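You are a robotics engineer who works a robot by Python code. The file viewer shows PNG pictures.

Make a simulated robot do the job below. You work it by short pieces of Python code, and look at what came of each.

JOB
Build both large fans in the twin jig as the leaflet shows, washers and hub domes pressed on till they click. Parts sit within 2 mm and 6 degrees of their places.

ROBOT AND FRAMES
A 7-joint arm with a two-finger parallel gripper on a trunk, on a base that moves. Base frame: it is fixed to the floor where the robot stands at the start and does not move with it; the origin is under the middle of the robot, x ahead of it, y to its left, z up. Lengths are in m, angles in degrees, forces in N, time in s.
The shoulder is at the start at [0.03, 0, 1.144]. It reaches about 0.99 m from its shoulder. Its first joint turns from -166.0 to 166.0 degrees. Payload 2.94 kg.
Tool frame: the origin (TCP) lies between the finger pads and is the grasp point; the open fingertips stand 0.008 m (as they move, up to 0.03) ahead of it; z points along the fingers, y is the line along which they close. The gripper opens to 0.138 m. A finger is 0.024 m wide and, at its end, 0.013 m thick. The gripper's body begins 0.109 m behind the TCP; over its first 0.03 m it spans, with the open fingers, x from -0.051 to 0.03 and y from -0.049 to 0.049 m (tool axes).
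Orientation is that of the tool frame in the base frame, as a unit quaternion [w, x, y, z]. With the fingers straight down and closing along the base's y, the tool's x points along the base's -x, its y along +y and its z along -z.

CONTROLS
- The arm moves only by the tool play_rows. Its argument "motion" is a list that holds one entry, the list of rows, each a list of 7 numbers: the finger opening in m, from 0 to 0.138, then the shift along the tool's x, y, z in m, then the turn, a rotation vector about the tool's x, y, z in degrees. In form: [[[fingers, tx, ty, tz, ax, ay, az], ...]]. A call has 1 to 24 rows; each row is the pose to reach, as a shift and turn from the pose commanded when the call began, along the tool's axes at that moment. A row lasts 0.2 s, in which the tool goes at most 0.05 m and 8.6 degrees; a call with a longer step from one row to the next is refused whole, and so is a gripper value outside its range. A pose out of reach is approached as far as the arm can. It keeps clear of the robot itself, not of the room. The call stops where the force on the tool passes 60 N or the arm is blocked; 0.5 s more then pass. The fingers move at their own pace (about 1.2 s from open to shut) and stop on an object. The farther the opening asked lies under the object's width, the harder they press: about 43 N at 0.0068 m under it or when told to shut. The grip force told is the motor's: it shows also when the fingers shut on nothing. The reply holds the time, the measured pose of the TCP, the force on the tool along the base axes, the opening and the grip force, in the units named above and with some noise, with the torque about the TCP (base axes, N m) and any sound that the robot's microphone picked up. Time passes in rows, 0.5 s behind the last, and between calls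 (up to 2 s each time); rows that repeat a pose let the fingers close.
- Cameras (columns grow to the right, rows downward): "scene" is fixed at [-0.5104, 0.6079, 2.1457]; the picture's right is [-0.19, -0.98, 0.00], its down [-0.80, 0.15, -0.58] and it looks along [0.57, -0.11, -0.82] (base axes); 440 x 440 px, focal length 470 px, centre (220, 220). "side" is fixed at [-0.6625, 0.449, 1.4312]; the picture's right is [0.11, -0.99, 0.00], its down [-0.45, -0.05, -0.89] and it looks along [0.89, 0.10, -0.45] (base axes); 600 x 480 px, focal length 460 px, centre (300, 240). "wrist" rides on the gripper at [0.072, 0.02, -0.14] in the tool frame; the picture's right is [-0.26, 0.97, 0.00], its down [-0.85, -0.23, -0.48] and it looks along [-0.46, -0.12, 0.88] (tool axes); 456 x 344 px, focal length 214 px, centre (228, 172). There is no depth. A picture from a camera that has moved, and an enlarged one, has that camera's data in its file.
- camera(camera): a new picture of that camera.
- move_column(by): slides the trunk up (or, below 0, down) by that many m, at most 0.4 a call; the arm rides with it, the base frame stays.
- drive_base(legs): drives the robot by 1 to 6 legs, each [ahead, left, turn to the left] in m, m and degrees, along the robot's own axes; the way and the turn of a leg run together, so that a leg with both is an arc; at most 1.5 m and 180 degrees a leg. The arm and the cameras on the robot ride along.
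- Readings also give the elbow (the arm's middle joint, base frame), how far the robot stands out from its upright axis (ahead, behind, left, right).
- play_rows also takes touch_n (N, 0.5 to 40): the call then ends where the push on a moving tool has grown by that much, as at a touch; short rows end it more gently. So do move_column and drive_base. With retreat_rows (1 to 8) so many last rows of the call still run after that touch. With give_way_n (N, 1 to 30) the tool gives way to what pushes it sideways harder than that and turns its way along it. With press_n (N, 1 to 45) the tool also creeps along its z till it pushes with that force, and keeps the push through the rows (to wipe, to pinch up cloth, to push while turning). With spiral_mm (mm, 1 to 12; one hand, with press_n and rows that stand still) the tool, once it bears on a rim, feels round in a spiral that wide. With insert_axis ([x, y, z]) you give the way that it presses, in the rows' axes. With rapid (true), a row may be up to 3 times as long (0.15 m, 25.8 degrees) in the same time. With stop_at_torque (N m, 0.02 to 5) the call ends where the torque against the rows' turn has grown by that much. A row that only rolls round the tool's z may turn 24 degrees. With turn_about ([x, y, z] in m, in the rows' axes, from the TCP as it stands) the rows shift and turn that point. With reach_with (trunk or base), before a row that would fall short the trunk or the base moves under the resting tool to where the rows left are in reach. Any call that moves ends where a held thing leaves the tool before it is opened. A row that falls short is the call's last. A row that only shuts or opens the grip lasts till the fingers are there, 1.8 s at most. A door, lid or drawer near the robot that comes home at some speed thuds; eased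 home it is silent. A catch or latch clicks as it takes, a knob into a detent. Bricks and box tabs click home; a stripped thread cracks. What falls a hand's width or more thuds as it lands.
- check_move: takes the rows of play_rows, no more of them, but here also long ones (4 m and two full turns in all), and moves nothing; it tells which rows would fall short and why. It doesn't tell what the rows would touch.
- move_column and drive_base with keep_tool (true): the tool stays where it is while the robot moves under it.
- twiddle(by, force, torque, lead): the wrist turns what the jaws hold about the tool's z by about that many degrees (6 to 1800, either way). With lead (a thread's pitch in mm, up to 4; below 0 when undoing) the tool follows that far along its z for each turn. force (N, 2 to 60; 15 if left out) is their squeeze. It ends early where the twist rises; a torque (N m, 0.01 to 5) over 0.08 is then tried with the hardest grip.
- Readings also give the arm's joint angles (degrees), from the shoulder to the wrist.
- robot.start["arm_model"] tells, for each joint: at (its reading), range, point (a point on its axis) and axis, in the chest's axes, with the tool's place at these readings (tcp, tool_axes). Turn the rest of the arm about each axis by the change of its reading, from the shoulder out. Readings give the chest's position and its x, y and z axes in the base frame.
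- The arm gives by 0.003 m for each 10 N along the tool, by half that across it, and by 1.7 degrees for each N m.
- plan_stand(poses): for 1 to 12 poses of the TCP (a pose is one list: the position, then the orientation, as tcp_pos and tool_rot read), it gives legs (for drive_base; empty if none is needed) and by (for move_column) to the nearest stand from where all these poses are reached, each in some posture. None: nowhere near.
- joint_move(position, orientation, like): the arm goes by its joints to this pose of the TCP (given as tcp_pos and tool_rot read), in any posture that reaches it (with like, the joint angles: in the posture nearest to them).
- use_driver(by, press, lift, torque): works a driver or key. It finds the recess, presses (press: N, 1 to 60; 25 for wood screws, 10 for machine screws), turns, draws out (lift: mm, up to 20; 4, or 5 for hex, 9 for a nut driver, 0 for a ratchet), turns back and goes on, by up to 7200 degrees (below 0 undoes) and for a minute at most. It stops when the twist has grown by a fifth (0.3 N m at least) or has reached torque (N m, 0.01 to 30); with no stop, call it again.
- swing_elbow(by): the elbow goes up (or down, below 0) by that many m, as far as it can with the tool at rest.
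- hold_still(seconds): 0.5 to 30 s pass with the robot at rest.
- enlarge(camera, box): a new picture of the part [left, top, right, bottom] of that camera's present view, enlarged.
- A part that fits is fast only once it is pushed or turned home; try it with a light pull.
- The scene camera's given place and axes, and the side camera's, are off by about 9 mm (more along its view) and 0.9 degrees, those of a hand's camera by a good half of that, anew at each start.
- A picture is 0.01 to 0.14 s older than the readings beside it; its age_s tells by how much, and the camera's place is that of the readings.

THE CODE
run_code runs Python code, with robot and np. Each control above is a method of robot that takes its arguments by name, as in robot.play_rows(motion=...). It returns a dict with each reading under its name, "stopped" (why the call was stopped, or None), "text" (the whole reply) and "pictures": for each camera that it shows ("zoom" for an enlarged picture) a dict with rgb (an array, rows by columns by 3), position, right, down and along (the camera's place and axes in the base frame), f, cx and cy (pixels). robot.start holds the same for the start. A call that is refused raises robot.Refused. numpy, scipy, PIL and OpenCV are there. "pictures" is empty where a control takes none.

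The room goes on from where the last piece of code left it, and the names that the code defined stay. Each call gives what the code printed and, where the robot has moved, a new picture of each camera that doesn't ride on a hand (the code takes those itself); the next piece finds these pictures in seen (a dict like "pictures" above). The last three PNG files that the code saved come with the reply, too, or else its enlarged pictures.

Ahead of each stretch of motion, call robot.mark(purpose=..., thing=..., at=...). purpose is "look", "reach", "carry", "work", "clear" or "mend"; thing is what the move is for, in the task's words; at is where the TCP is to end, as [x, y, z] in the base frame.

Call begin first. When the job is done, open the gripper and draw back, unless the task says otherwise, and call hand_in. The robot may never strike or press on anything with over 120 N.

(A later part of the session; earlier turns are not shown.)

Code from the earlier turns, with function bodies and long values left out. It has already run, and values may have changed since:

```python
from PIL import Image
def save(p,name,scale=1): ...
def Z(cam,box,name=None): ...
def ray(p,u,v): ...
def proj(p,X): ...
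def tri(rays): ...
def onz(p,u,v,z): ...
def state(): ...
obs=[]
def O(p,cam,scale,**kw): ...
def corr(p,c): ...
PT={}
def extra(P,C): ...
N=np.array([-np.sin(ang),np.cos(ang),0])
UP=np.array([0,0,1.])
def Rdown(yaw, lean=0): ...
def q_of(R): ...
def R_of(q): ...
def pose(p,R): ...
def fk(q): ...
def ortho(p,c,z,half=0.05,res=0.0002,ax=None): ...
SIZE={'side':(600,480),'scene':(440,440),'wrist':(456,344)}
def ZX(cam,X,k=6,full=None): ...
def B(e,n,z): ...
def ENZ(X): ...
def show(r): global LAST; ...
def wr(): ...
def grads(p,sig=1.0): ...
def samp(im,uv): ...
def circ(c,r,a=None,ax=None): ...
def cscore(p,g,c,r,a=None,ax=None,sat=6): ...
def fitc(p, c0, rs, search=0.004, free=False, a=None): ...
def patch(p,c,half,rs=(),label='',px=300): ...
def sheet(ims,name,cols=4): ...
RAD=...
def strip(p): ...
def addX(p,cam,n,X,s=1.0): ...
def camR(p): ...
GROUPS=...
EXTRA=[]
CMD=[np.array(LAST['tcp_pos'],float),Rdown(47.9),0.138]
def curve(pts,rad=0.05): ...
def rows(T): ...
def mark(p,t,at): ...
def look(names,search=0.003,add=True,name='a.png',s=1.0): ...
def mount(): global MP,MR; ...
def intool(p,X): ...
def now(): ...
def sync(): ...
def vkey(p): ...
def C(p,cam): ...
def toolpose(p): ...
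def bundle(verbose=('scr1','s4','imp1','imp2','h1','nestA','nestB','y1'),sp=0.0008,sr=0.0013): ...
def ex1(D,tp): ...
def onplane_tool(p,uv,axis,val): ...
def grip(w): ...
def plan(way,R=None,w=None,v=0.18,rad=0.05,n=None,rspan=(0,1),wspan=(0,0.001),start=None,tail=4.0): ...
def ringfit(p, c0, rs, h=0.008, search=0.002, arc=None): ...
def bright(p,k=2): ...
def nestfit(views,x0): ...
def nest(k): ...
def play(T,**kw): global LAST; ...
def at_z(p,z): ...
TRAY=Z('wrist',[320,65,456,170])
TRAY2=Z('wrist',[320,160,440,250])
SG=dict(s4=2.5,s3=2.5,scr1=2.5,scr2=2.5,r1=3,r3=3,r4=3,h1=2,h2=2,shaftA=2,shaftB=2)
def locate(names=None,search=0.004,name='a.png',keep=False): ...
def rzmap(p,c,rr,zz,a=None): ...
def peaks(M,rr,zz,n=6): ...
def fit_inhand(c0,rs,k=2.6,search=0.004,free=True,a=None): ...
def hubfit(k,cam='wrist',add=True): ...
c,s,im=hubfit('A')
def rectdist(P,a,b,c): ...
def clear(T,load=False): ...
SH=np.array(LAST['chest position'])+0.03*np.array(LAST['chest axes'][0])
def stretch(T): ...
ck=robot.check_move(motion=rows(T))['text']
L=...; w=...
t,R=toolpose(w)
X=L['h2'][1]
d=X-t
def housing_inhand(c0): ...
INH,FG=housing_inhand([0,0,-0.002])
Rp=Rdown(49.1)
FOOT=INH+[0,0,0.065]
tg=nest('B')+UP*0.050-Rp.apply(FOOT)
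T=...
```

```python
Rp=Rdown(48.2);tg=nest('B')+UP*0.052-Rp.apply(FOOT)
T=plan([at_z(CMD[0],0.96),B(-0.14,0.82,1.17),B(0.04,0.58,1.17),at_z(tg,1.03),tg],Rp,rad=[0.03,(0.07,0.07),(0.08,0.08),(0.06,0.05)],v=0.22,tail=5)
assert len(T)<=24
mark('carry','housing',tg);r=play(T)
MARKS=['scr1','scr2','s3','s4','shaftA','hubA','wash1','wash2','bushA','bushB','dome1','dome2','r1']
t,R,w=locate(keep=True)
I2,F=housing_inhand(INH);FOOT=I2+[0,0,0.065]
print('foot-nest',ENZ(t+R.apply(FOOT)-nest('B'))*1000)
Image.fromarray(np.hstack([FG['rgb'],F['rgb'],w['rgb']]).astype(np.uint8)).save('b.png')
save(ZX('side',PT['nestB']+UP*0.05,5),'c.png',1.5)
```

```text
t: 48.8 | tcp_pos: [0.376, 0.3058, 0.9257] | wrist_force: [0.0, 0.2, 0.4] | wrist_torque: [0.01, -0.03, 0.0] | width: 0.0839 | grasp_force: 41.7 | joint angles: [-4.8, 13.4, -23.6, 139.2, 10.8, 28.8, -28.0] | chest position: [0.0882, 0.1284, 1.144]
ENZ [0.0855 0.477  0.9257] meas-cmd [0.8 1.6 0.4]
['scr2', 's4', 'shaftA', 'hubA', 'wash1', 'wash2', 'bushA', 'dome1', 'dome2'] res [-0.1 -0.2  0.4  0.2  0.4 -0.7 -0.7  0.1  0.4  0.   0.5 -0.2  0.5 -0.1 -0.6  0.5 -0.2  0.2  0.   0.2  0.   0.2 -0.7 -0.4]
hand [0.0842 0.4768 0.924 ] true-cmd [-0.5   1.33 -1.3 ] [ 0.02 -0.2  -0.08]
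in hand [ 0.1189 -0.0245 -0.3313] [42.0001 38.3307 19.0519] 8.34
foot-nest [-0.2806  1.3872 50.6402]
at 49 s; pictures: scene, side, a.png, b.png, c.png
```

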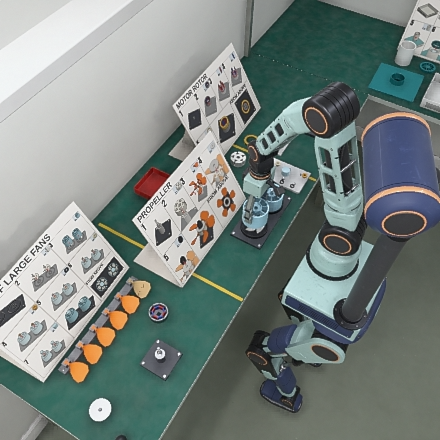

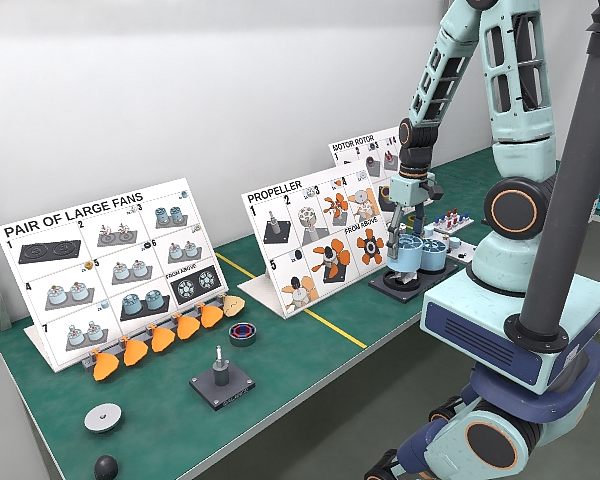

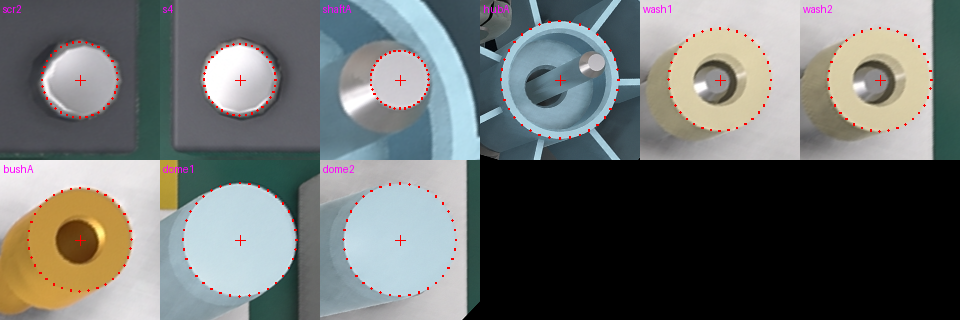

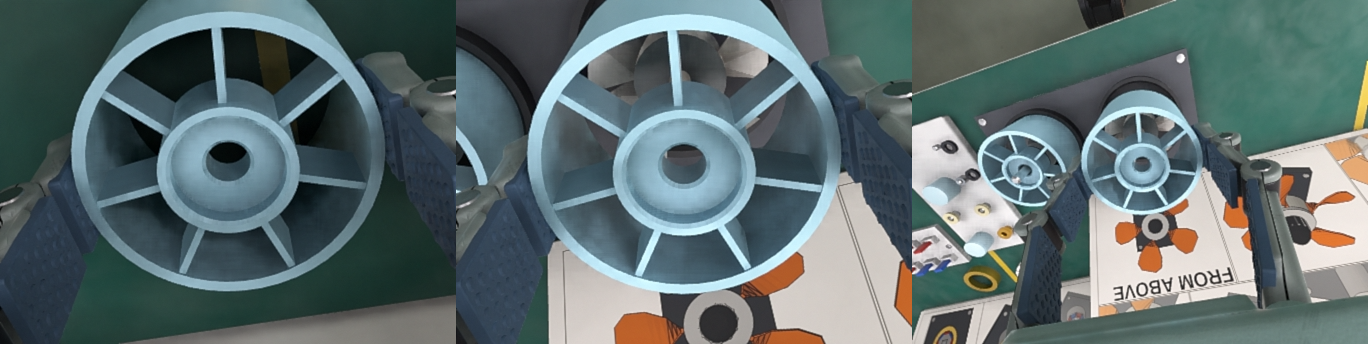

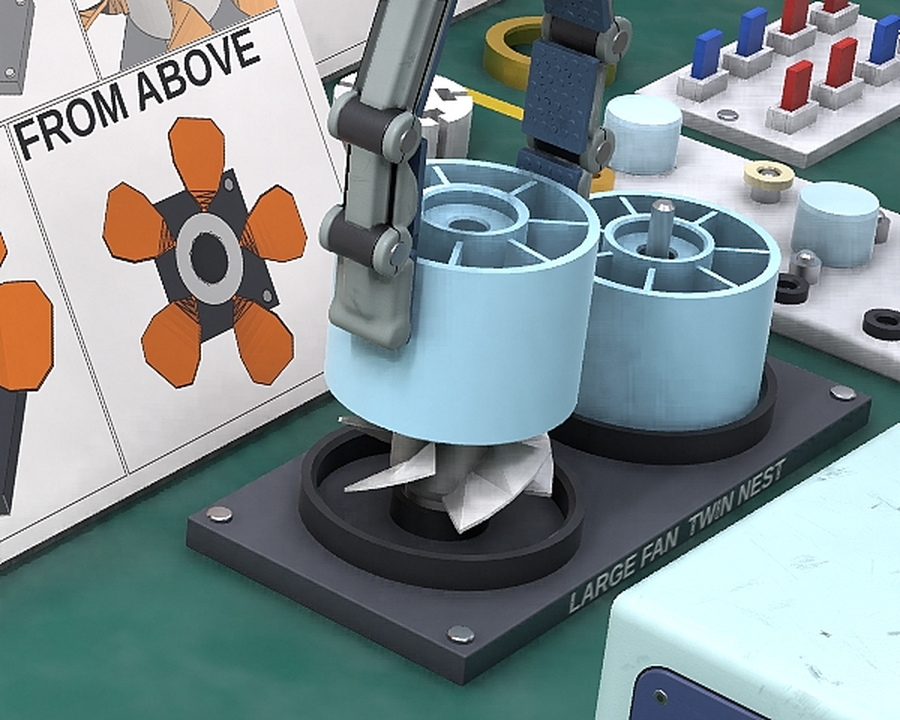

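```python
d=nest('B')+N*0.0003-(t+R.apply(FOOT));print(ENZ(d)*1000)
tg=CMD[0]+d*[0.5,0.5,1]-UP*0.0025
mark('carry','housing',tg)
r=play(plan([tg+UP*0.043,tg],v=0.025,rad=0.002,tail=3),touch_n=6)
t,R,w=locate();print('foot-nest',ENZ(t+R.apply(FOOT)-nest('B'))*1000)
c,s,im=hubfit('B');im.save('b.png')
save(ZX('side',PT['nestB']+UP*0.03,6),'c.png',1.5)
```

```text
[  0.2806  -1.0872 -50.6402]
t: 51.9 | tcp_pos: [0.3739, 0.3031, 0.874] | wrist_force: [-0.7, 0.2, 3.5] | wrist_torque: [-0.05, -0.02, 0.0] | width: 0.0839 | grasp_force: 42.1 | joint angles: [2.1, 22.2, -16.8, 140.3, 19.0, 19.2, -36.0] | chest position: [0.0879, 0.1284, 1.1441]
ENZ [0.0857 0.4736 0.874 ] meas-cmd [ 0.9 -1.3  1.9]
['scr2', 's4', 'shaftA', 'hubA', 'wash1', 'wash2', 'bushA', 'dome1'] res [-0.  -0.3  0.1  0.1  0.7 -1.2 -1.   0.1  0.5  0.   0.5  0.2  0.6 -0.1 -0.9  1.  -0.7  0.1 -0.6  0.1  0.  -0.6]
hand [0.0853 0.4745 0.8729] true-cmd [ 0.52 -0.42  0.76] [ 0.09 -0.15 -0.15]
foot-nest [ 0.8263 -0.8452 -0.4468]
B hub [0.0854 0.4744 0.8754] [19.019   6.2346] 4.1 shaft [0.0853 0.4757 0.8891] 2.47832678567399 1.3 shaft-hub [-0.099   1.2934 13.7   ]
at 52 s; pictures: scene, side, a.png, b.png, c.png
```

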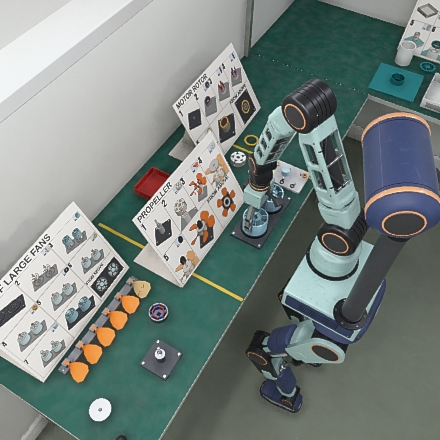

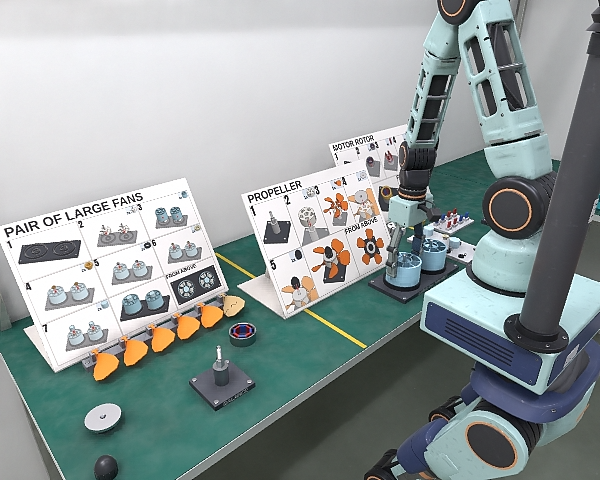

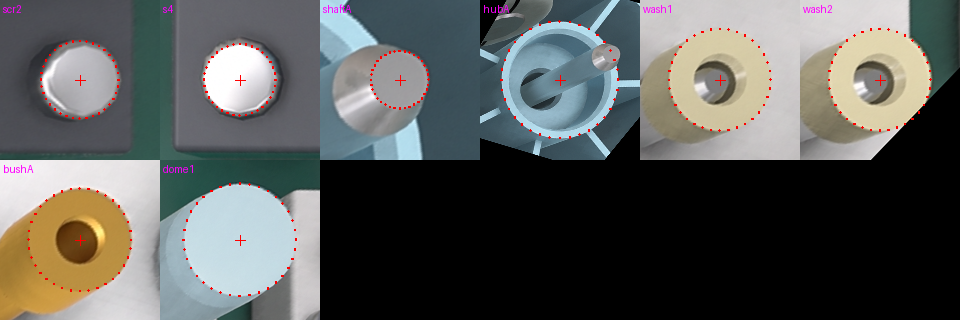

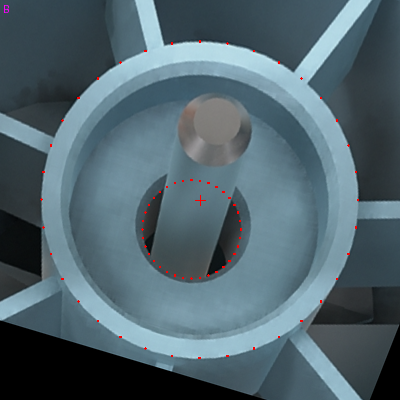

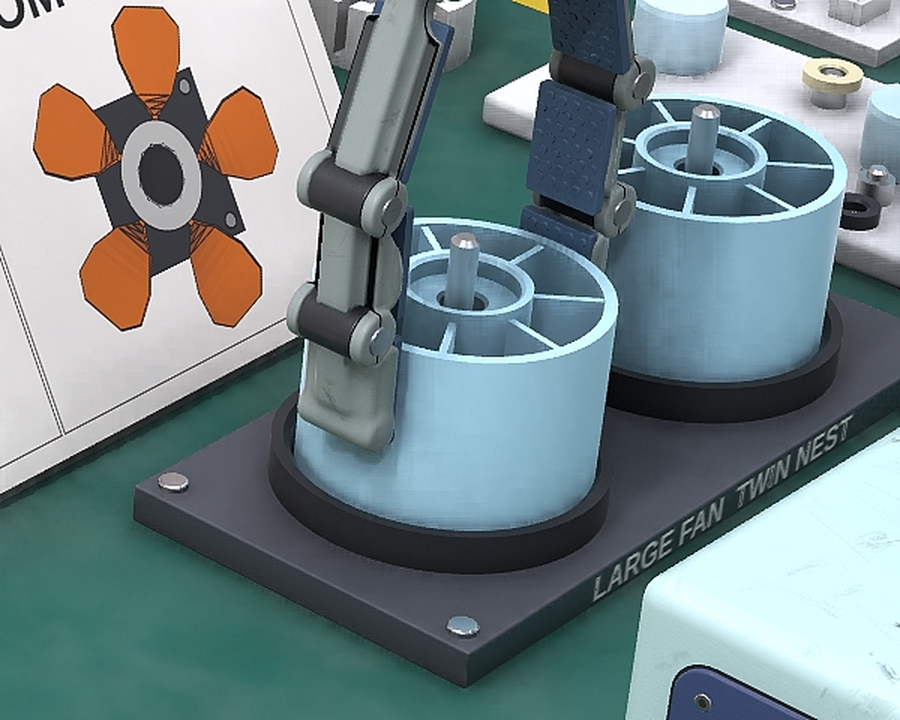

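```python
tg=CMD[0]+B(-0.0001,0.0009,0.0006)
mark('carry','housing',tg)
T=plan([tg],n=2);T+=[(T[-1][0],T[-1][1],0.095)]
r=play(T)
t,R,w=locate(keep=True);c,s,im=hubfit('B');im.save('b.png');PT['hubB']=c
obs[:]=[dict(o,n='shaftB0') if o['n']=='shaftB' else o for o in obs];PT['shaftB0']=PT['shaftB'].copy();PT['shaftB']=s
EXTRA[-1]=lambda D,tp:[(D['shaftB0'][2]-D['shaftA'][2])/0.0002]
GROUPS.append(('hubA','hubB'))
for n,pp in(('bushB',TRAY),('bushA',TRAY2),('wash2',TRAY2),('dome1',TRAY2),('dome2',TRAY)):
    p=C(pp,'wrist');c,rs,sc=fitc(p,PT[n],RAD[n],0.002,True);dv=ENZ(p['position']-c);a0=np.arctan2(dv[1],dv[0]);a=a0+np.linspace(-1.3,1.3,60)
    rr=np.arange(0.004,0.017,0.0002);zz=np.arange(-0.028,0.001,0.0002)
    print(n,np.array(peaks(rzmap(p,c,rr,zz,a),rr,zz,5)).tolist())
Image.fromarray(np.hstack([ortho(C(TRAY,'wrist'),B(0.355,0.46,0),0.8135,0.06),ortho(C(ZX('scene',B(0.355,0.5,0.81),6),'scene'),B(0.355,0.5,0),0.8135,0.12,0.0004)])).save('c.png')
```

```text
t: 52.8 | tcp_pos: [0.3741, 0.3045, 0.8735] | wrist_force: [0.4, 0.2, -0.3] | wrist_torque: [0.02, -0.01, -0.01] | width: 0.095 | grasp_force: 0.1 | joint angles: [1.9, 22.2, -16.9, 140.2, 18.9, 19.3, -35.8] | chest position: [0.0882, 0.1284, 1.144]
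ENZ [0.0849 0.4748 0.8735] meas-cmd [ 0.2 -1.   0.8]
['scr2', 's3', 's4', 'shaftA', 'hubA', 'wash1', 'wash2', 'bushA', 'dome1'] res [ 0.1 -0.3  0.2 -0.1  0.3  0.5  0.5 -0.9 -1.1  0.8  0.6 -0.3  0.4 -0.3  0.6 -0.4 -0.9  0.5  0.2  0.6  0.5  0.3 -0.3  0.4]
hand [0.0849 0.4753 0.8727] true-cmd [ 0.16 -0.55  0.01] [ 0.09 -0.19 -0.11]
B hub [0.0852 0.4745 0.8754] [18.9957  6.2104] 4.2 shaft [0.0852 0.4754 0.8891] 2.4718224281403836 1.2 shaft-hub [-0.0448  0.9901 13.7   ]
bushB [[4.6, -0.0, 3.48], [9.8, -0.4, 3.0], [9.8, -5.4, 2.37], [5.2, -7.6, 1.71], [4.2, -9.0, 1.68]]
bushA [[4.4, -0.2, 3.4], [9.6, -5.4, 2.15], [5.6, -12.8, 2.09], [6.8, -14.0, 1.65], [10.0, -0.0, 1.54]]
wash2 [[4.4, -0.6, 2.97], [9.4, -0.6, 2.53], [4.0, -6.6, 1.68], [9.2, -4.8, 1.45], [5.2, -15.8, 1.44]]
dome1 [[14.8, -0.0, 2.43], [14.4, -25.4, 1.69], [16.4, -23.2, 1.66], [4.2, -9.2, 1.56], [6.6, -7.2, 1.46]]
dome2 [[14.6, -0.2, 2.36], [4.0, -12.0, 1.43], [7.4, -8.4, 1.36], [16.8, -22.6, 1.07], [16.4, -23.4, 1.05]]
at 53 s; pictures: scene, side, a.png, b.png, c.png
```

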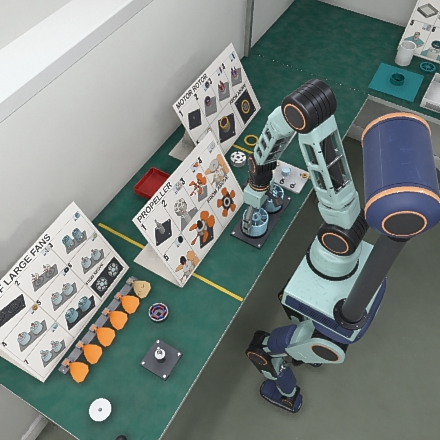

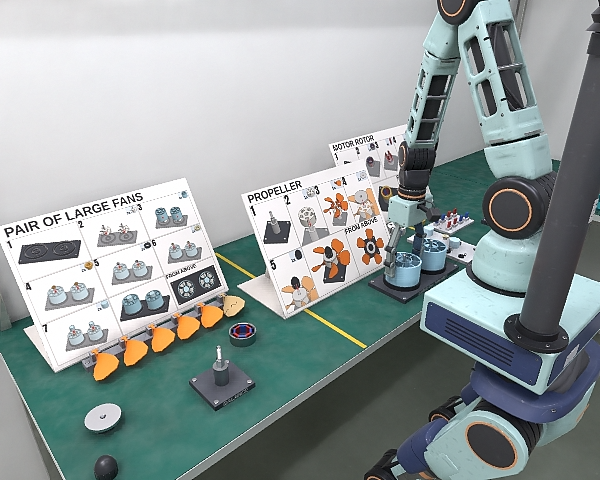

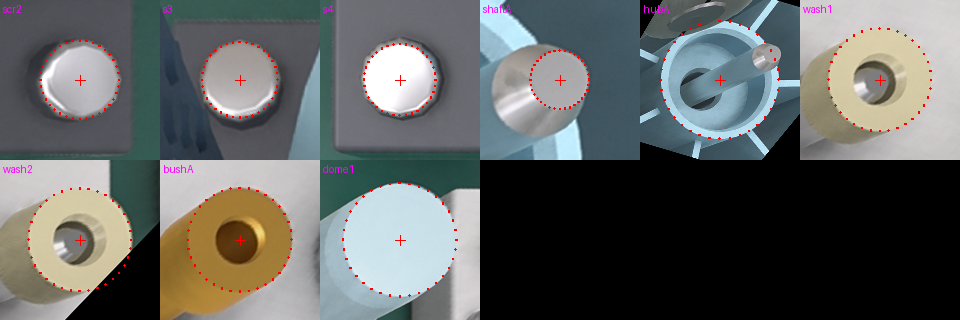

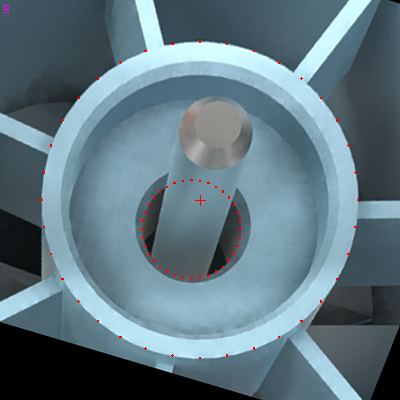

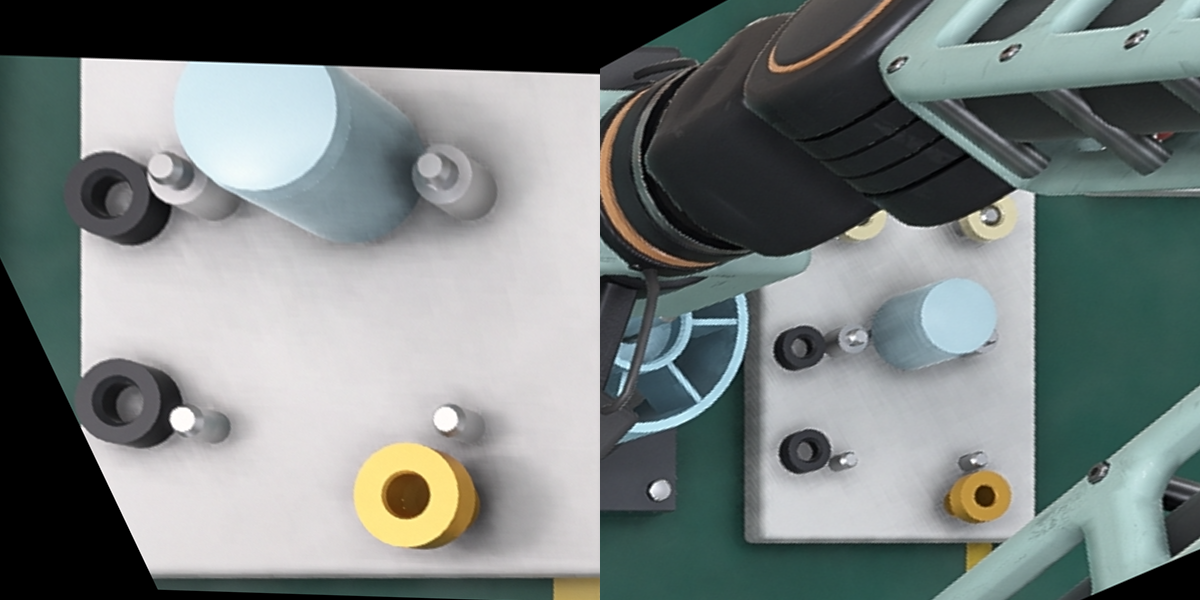

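```python
MARKS=['scr1','scr2','s3','s4','shaftA','hubA','shaftB','hubB','wash1','wash2','bushA','bushB','dome1','dome2','r1']
TIP=0.0295
def reach(n,thing,yaw,wd,depth,above=0.005,ztop=0.945,wspan=(0.2,0.21),rspan=(0.12,0.8)):
    tg=PT[n]+UP*(TIP-depth+above)
    T=plan([at_z(CMD[0],ztop),at_z(tg,ztop),tg],Rdown(yaw),w=wd,rad=[(0.02,0.05),(0.05,0.04)],v=0.2,wspan=wspan,rspan=rspan,tail=5)
    ck=robot.check_move(motion=rows(T))['text'];assert ck=='every row is in reach',ck
    mark('reach',thing,tg);r=play(T)
    t,R,w=locate(keep=True);print(n,'in tool',intool(w,PT[n])*1000)
    return t,R,w
t,R,w=reach('bushA','bush',49.3,0.029,0.004)
save(w,'b.png',2);F=ZX('wrist',PT['bushA'],4.5);save(F,'c.png',2)
```

```text
t: 55.8 | tcp_pos: [0.6258, 0.2224, 0.8511] | wrist_force: [0.2, -0.6, -0.2] | wrist_torque: [0.02, -0.04, 0.03] | width: 0.0284 | grasp_force: 0.1 | joint angles: [25.3, 46.7, -20.0, 96.6, 22.5, 40.8, -57.9] | chest position: [0.0882, 0.1283, 1.1447]
ENZ [0.3293 0.5768 0.8511] meas-cmd [ 1.3 -2.1 -0.9]
['scr1', 'wash1', 'wash2', 'bushA', 'dome2'] res [ 0.4 -0.7 -0.2  0.3  0.1  0.5  0.3 -0.5 -0.2  0.1  0.   0.4 -0.4  1.1  0.4 -0.4]
hand [0.3294 0.5772 0.8502] true-cmd [ 1.48 -1.62 -1.83] [-0.18  0.11 -0.41]
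bushA in tool [-1.7046  1.4366 28.6641]
at 56 s; pictures: scene, side, a.png, b.png, c.png
```

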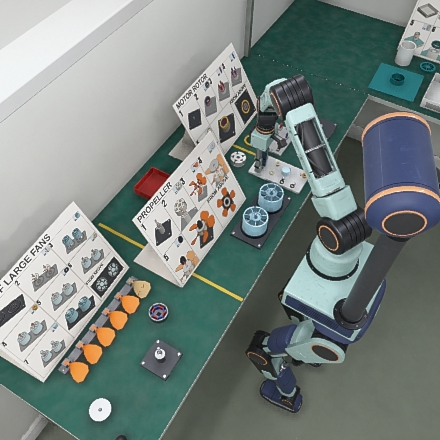

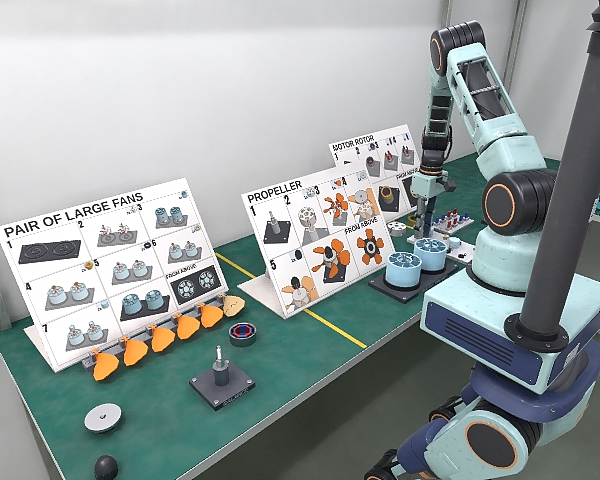

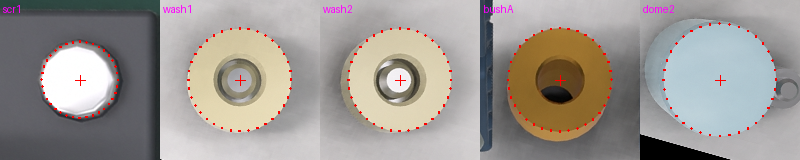

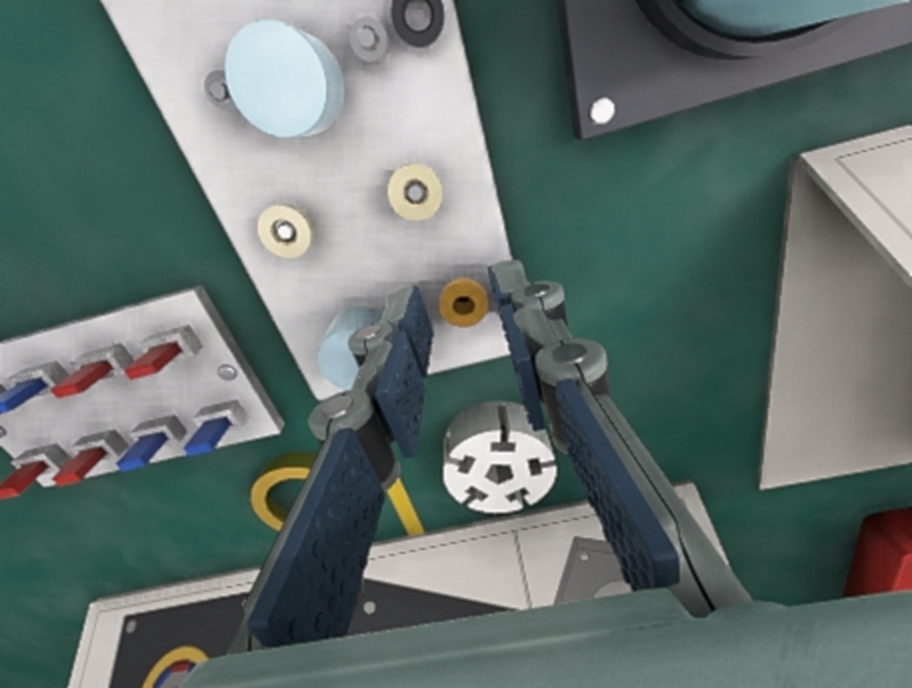

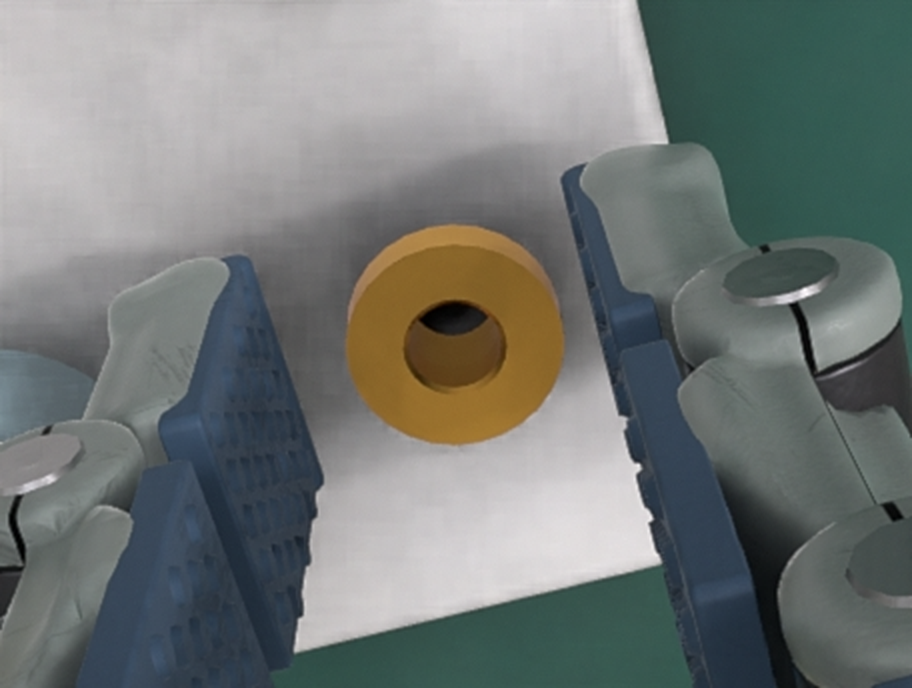

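```python
def nudge(d,gain=0.75,n=3,**kw):
    tg=CMD[0]+np.asarray(d)*[gain,gain,1];return play(plan([tg],n=n,tail=3),**kw)
tg=PT['bushA']+UP*(TIP-0.0042)
mark('reach','bush',tg);r=nudge(tg-t)
t,R,w=locate();print(intool(w,PT['bushA'])*1000)
```

```text
t: 56.6 | tcp_pos: [0.6268, 0.2253, 0.8496] | wrist_force: [-0.4, 0.1, 0.3] | wrist_torque: [-0.04, -0.02, -0.02] | width: 0.0284 | grasp_force: 0.1 | joint angles: [25.1, 47.0, -19.9, 96.5, 22.6, 40.6, -57.7] | chest position: [0.0882, 0.1284, 1.1447]
ENZ [0.3281 0.5796 0.8496] meas-cmd [ 1.3 -0.4  0.9]
['scr1', 'wash1', 'wash2', 'bushA', 'dome2'] res [ 0.4 -0.2 -0.2  0.4  0.1  0.1 -0.1 -0.6  0.1  0.1  0.1  0.1 -0.1  0.2 -0.1  0.7]
hand [0.328 0.579 0.848] true-cmd [ 1.19 -1.12 -0.71] [-0.01  0.08 -0.33]
[ 0.0927  0.0383 26.4213]
at 57 s; pictures: scene, side, a.png
```

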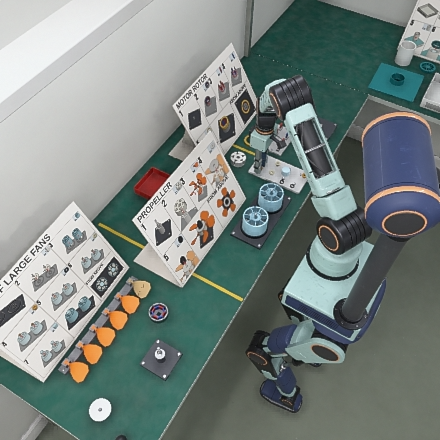

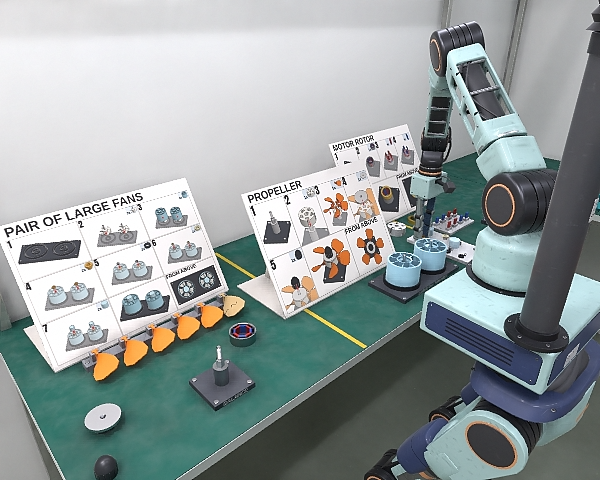

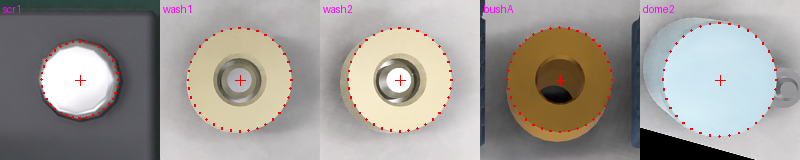

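```python
tg=CMD[0]-UP*0.0011
r=play([(tg,CMD[1],CMD[2]),(tg,CMD[1],0.0152)])
MARKS.remove('bushA')
t,R,w=locate();print(intool(w,PT['bushA'])*1000)
INH,FG,im=fit_inhand(intool(w,PT['bushA']),[0.01],k=4.5,search=0.002);save(FG,'b.png',2)
save(ZX('side',PT['bushA'],6),'c.png',1.5)
```

```text
t: 57.4 | tcp_pos: [0.6263, 0.2252, 0.8475] | wrist_force: [0.8, -0.3, 0.5] | wrist_torque: [0.0, 0.0, 0.0] | width: 0.0194 | grasp_force: 20.3 | joint angles: [25.2, 47.1, -19.8, 96.5, 22.6, 40.5, -57.7] | chest position: [0.0882, 0.1284, 1.1447]
ENZ [0.3278 0.5792 0.8475] meas-cmd [ 1.  -0.8 -0.1]
['scr1', 'wash1', 'wash2', 'dome2'] res [ 0.2 -0.2 -0.5  0.1  0.3 -0.2  0.2  0.1  0.1  0.   0.  -0.3 -0.8  0.4]
hand [0.3277 0.5793 0.8469] true-cmd [ 0.94 -0.77 -0.68] [-0.14  0.01 -0.34]
[ 0.3867 -0.1748 25.3541]
in hand [ 0.1484 -0.0384 25.3535] [9.9934] 2.01
at 57 s; pictures: scene, side, a.png, b.png, c.png
```

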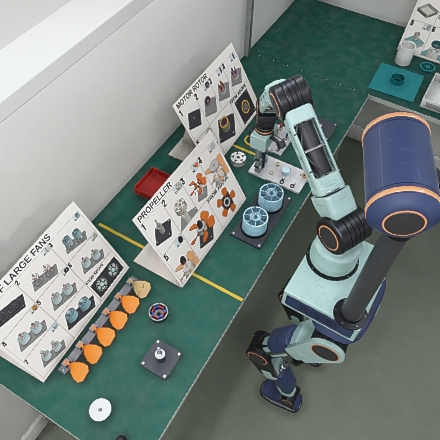

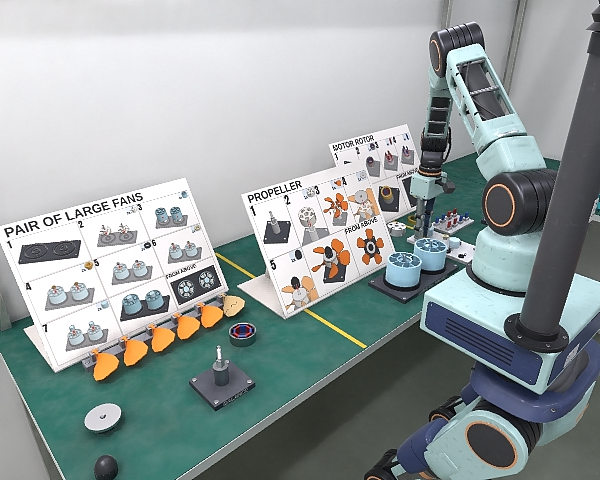

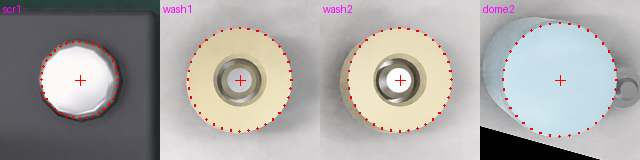

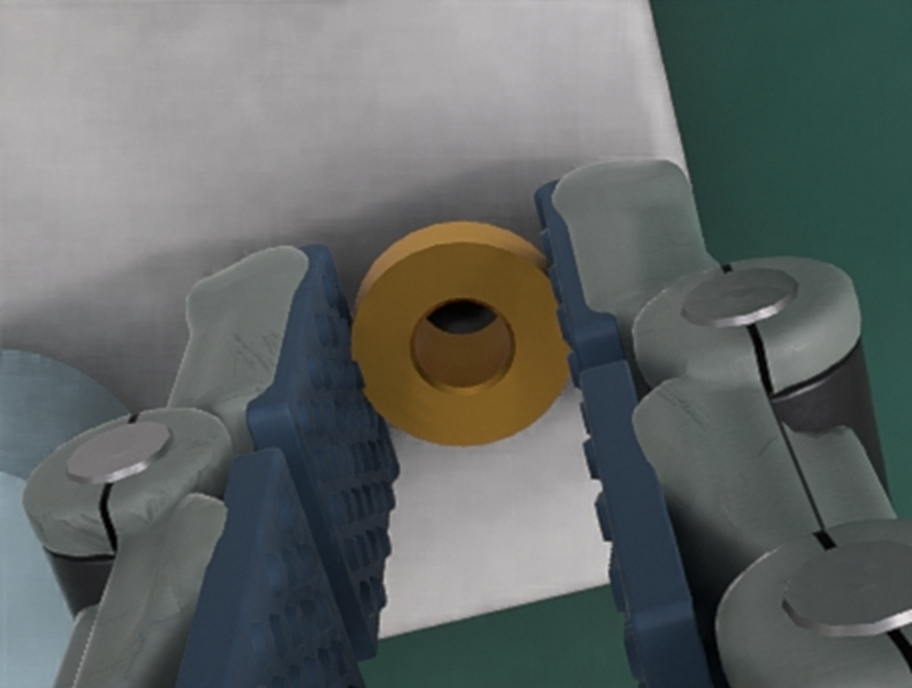

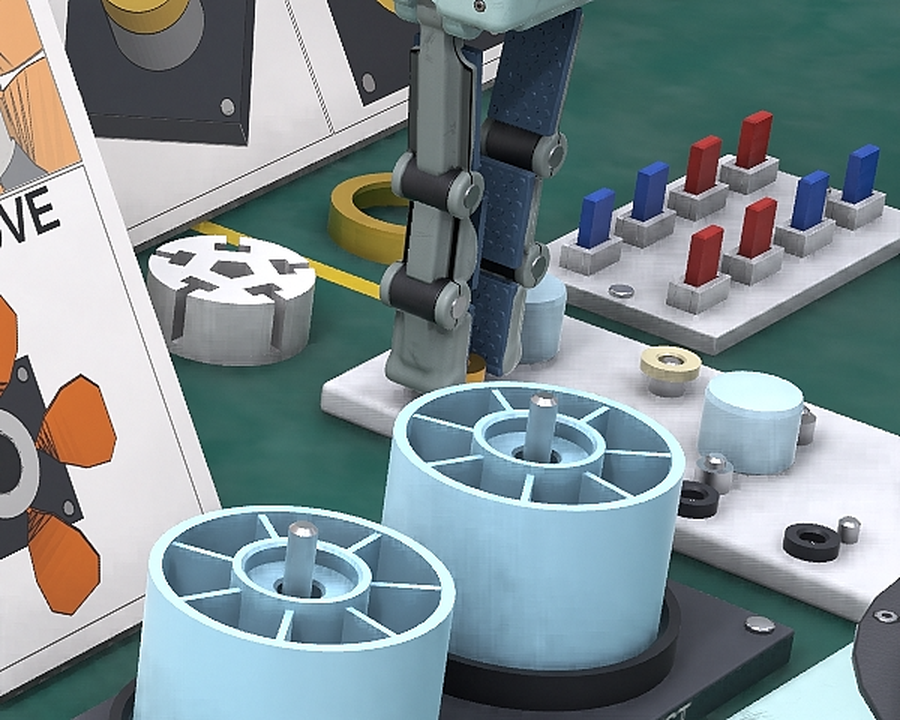

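```python
for k in 'AB':
    PT['rim'+k]=PT['hub'+k]-UP*0.002;RAD['rim'+k]=[0.042,0.0383];MARKS.append('rim'+k);SG['rim'+k]=0.8
GROUPS.append(('rimA','rimB'))
def carry(k,thing,h,yaw=49.3,above=0.006,ztop=None,rspan=(0.15,0.8),wd=None):
    Rp=Rdown(yaw);tg=PT['shaft'+k]+UP*above-Rp.apply(INH+[0,0,h]);ztop=ztop or tg[2]+0.022
    T=plan([at_z(CMD[0],ztop),at_z(tg,ztop),tg],Rp,w=wd,rad=[(0.04,0.04),(0.05,0.02)],v=0.18,rspan=rspan,tail=6)
    ck=robot.check_move(motion=rows(T))['text'];assert ck=='every row is in reach',ck
    mark('carry',thing,tg);r=play(T)
    return locate([m for m in MARKS if m!='shaft'+k],keep=True)
t,R,w=carry('B','bush',0.013)
INH,F,im=fit_inhand(INH,[0.01],k=4.5,search=0.002);save(F,'b.png',2)
print('foot-shaft',ENZ(t+R.apply(INH+[0,0,0.013])-PT['shaftB'])*1000)
save(ZX('side',PT['shaftB'],10),'c.png',1.5)
```

```text
t: 60.8 | tcp_pos: [0.3742, 0.3048, 0.9342] | wrist_force: [0.0, 0.1, 0.3] | wrist_torque: [-0.01, 0.01, 0.01] | width: 0.0194 | grasp_force: 19.9 | joint angles: [-4.7, 11.8, -23.9, 139.0, 9.6, 30.6, -28.2] | chest position: [0.0884, 0.1291, 1.1438]
ENZ [0.0848 0.4751 0.9342] meas-cmd [-0.4 -0.5  0.8]
['scr2', 's3', 's4', 'shaftA', 'hubA', 'hubB', 'wash1', 'wash2', 'dome1', 'dome2', 'rimA', 'rimB'] res [ 0.2 -0.2  0.1  0.4  0.4  0.6  0.6 -0.7 -0.4  0.1 -0.3 -0.3  0.4 -0.1  0.3 -0.1 -0.7  0.3  0.2 -0.  -0.4  0.1  0.2  0.1 -0.2  0.2  0.4  0.2 -0.4  0.6]
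hand [0.0847 0.4749 0.9326] true-cmd [-0.45 -0.69 -0.87] [-0.07  0.1  -0.32]
in hand [ 0.1276 -0.0465 25.3535] [10.0162] 2.0
foot-shaft [-0.5082 -0.7122  5.1275]
at 61 s; pictures: scene, side, a.png, b.png, c.png
```

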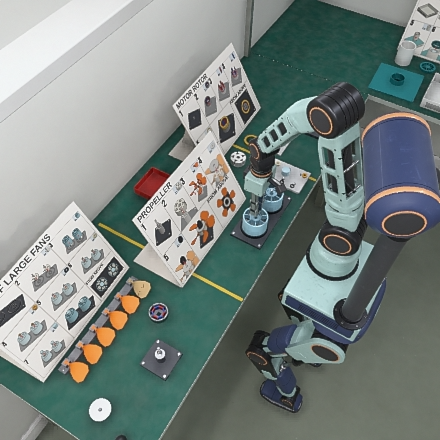

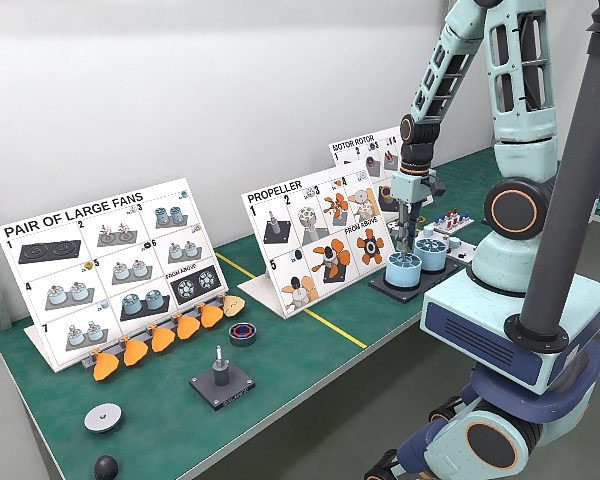

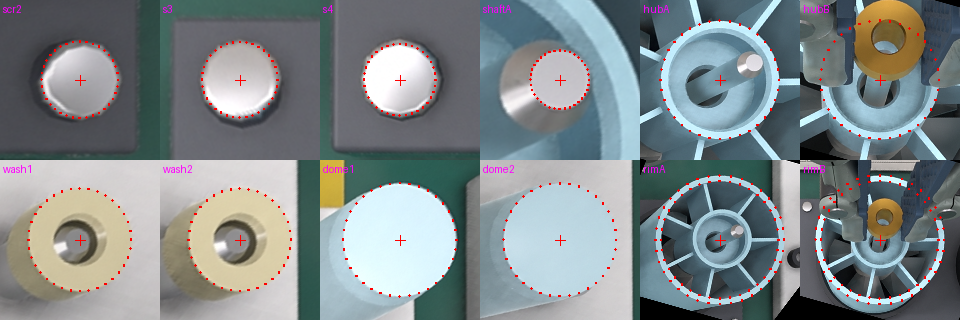

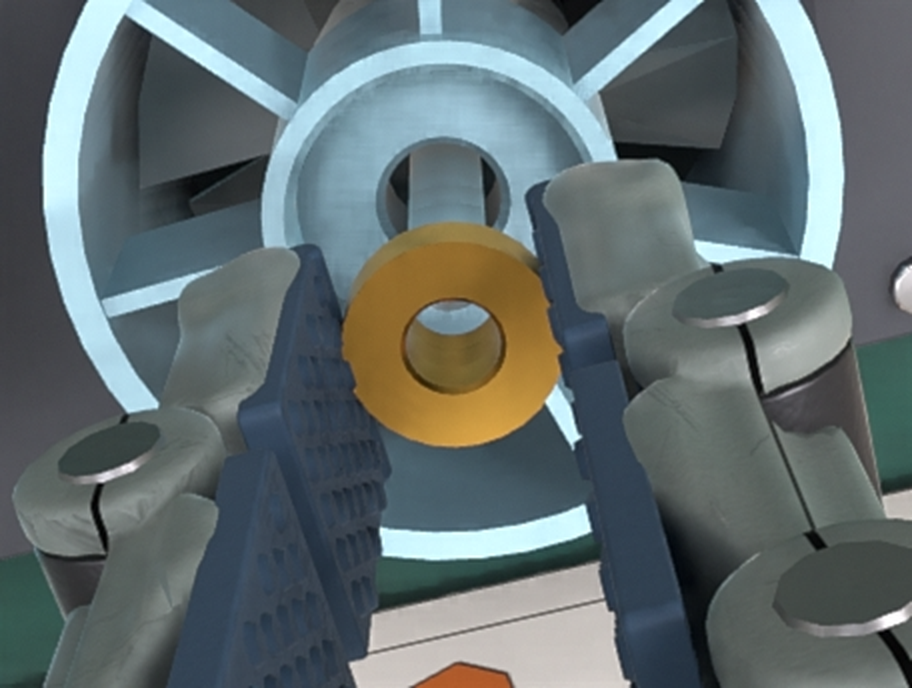

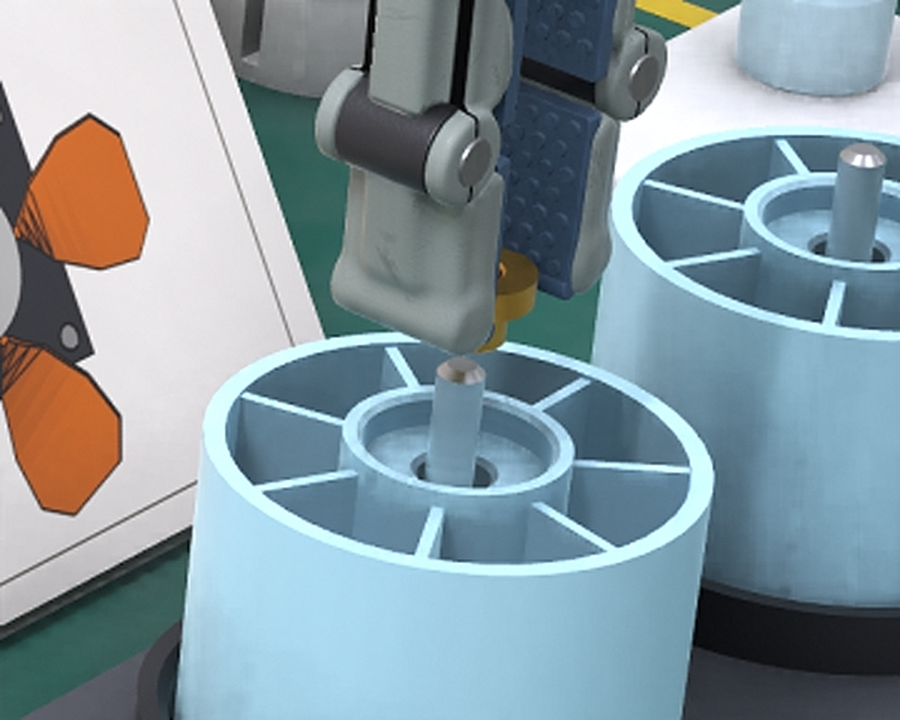

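```python
def slide(k,h,ztcp,thing,touch=5,aim=None,gain=0.6,v=0.02,purpose='carry'):
    aim=(PT['shaft'+k]+PT['hub'+k])/2 if aim is None else aim
    d=aim-(t+R.apply(INH+[0,0,h]));tg=CMD[0]+d*[gain,gain,0];tg[2]=ztcp
    mark(purpose,thing,tg)
    return play(plan([at_z(tg,CMD[0][2]-0.003),tg],v=v,rad=0.001,tail=3),touch_n=touch)
r=slide('B',0.013,0.9058,'bush')
t,R,w=locate()
I2,F,im=fit_inhand(INH,[0.01],k=4.5,search=0.002);save(F,'b.png',2)
print('top',ENZ(t+R.apply(I2)))
save(ZX('side',PT['shaftB'],10),'c.png',1.5)
```

```text
t: 63.2 | tcp_pos: [0.3745, 0.3037, 0.9064] | wrist_force: [0.5, -0.1, -0.5] | wrist_torque: [-0.02, -0.01, 0.05] | width: 0.0194 | grasp_force: 20.4 | joint angles: [-2.0, 16.4, -21.4, 139.7, 13.9, 25.7, -32.3] | chest position: [0.0885, 0.1291, 1.1438]
ENZ [0.0857 0.4745 0.9064] meas-cmd [ 0.3 -1.2  0.6]
['scr2', 's3', 's4', 'shaftA', 'hubA', 'shaftB', 'wash1', 'wash2', 'dome1', 'rimA', 'rimB'] res [ 0.1 -0.2 -0.4 -0.2 -0.3 -0.3  0.6 -1.1 -0.5 -0.1  1.2  1.7  0.6 -0.1  0.7  0.1 -0.6  0.6 -0.6 -0.1 -0.5 -0.3 -0.1  0.2 -0.1 -0.1 -0.1  0.1]
hand [0.0853 0.475  0.9062] true-cmd [-0.17 -0.77  0.39] [-0.05  0.13 -0.36]
in hand [ 0.1065 -0.0313 25.3535] [10.0401] 2.07
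top [0.0853 0.4748 0.8808]
at 63 s; pictures: scene, side, a.png, b.png, c.png
```

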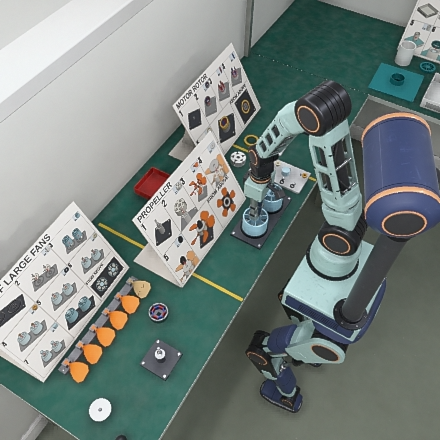

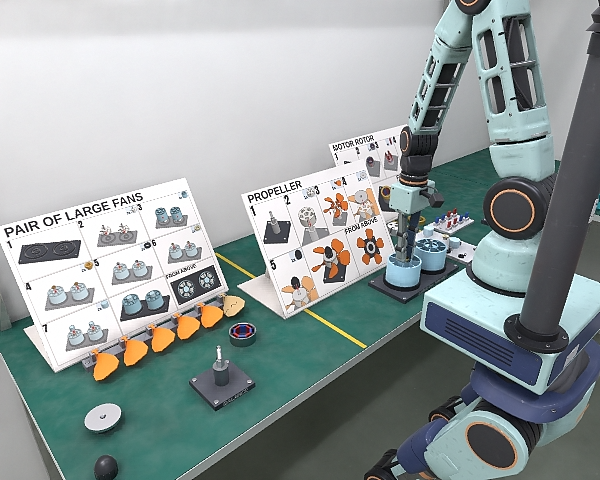

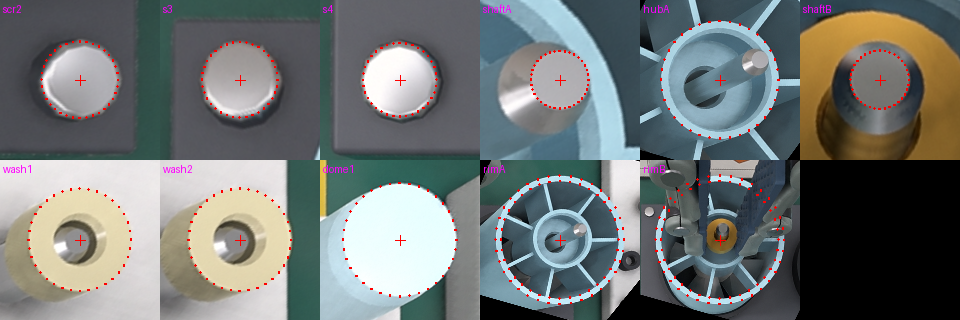

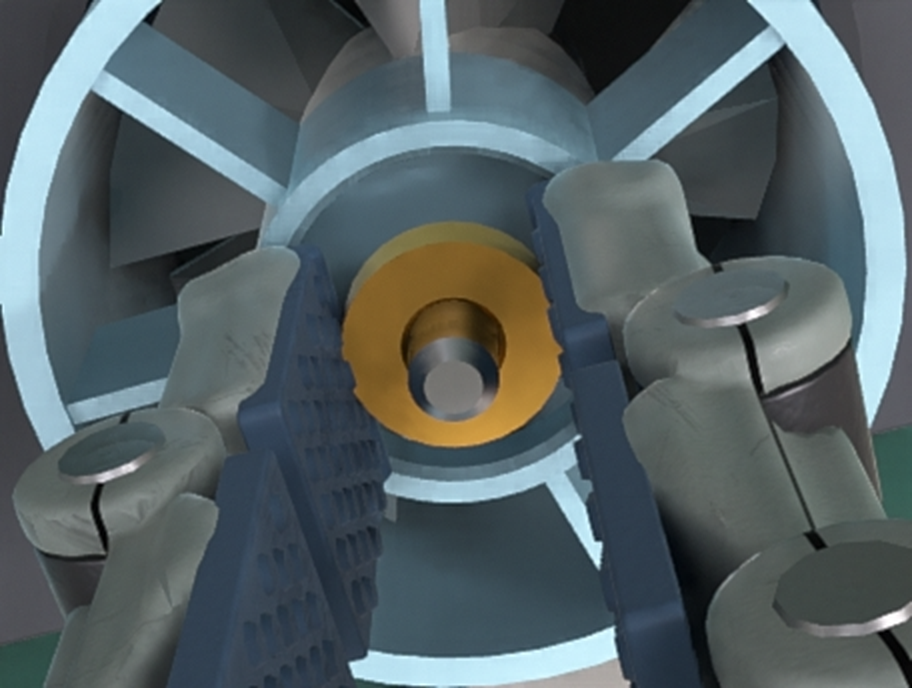

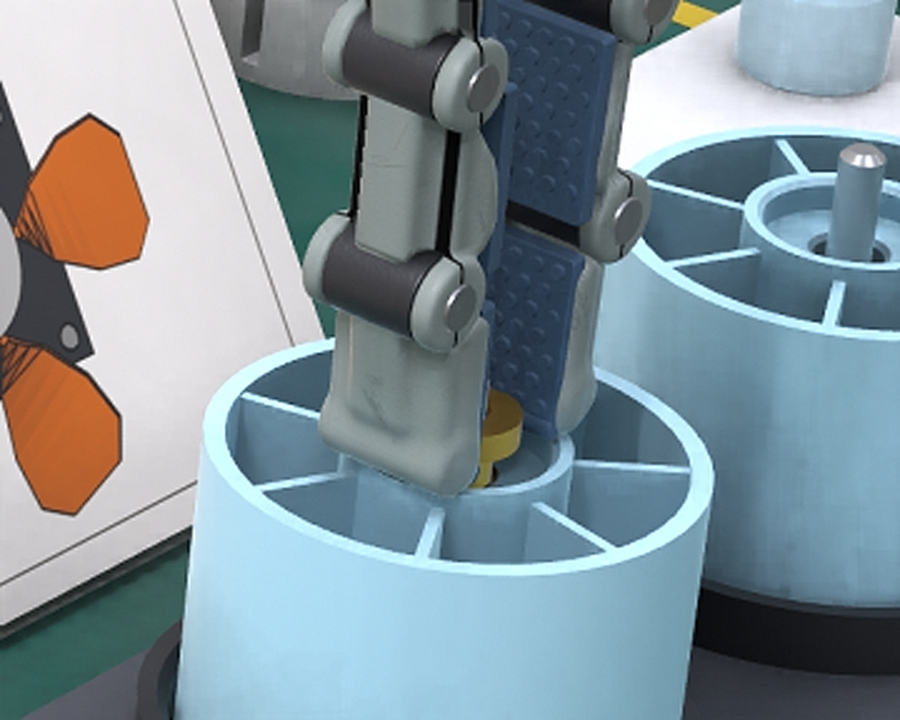

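```python
tg=CMD[0]-UP*0.0008
mark('clear','bush',tg)
r=play([(tg,CMD[1],CMD[2]),(tg,CMD[1],0.029)])
t,R,w=locate(keep=True)
def stack(k,rad,z0,label=''):
    # height of a ring on shaft k, from where its top edge shows in each camera
    ims=[];rays=[]
    for cam in('wrist','side','scene'):
        c0=at_z(PT['hub'+k],z0);p=C(ZX(cam,c0,6),cam)
        if not (np.all(proj(p,c0)>0) and np.all(proj(p,c0)<SIZE[cam])): continue
        c,rs,sc=fitc(p,c0,rad,0.004,True);o=p['position'];d=c-o;s=((c0-o)[:2]@d[:2])/(d[:2]@d[:2]);X=o+d*s
        print(label,k,cam,'z %.4f'%X[2],'side miss %.2f'%(np.linalg.norm((X-c0)[:2])*1000),np.array(rs)[:,0]*1000,round(sc,2));ims.append(patch(p,c,0.022,rs,cam))
    return ims
sheet(stack('B',[0.01],0.8744),'b.png')
save(ZX('side',PT['shaftB'],10),'c.png',1.5)
```

```text
t: 63.9 | tcp_pos: [0.3754, 0.3051, 0.9064] | wrist_force: [-0.5, -0.9, 3.9] | wrist_torque: [0.03, 0.01, 0.02] | width: 0.0286 | grasp_force: 0.0 | joint angles: [-2.1, 16.5, -21.4, 139.5, 13.9, 25.8, -32.2] | chest position: [0.0883, 0.1289, 1.1439]
ENZ [0.0855 0.4761 0.9064] meas-cmd [0.  0.4 1.4]
['scr2', 's3', 's4', 'shaftA', 'hubA', 'shaftB', 'hubB', 'wash1', 'wash2', 'dome1', 'rimA', 'rimB'] res [ 0.   0.  -0.1  0.4 -0.   0.8  0.2 -0.5 -1.   0.8 -0.6  0.8  1.  -1.2  0.6 -0.3  0.8 -0.4 -0.4 -0.  -1.   0.7  0.5 -0.9  0.3  0.8  0.2  0.5 -0.5 -0.5]
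hand [0.0845 0.4755 0.9063] true-cmd [-0.98 -0.25  1.26] [-0.04  0.07 -0.33]
 B wrist z 0.8754 side miss 0.28 [10.0183] 2.1
 B side z 0.8717 side miss 4.34 [9.3964] 1.24
 B scene z 0.8683 side miss 4.05 [10.5757] 1.39
at 64 s; pictures: scene, side, a.png, b.png, c.png
```

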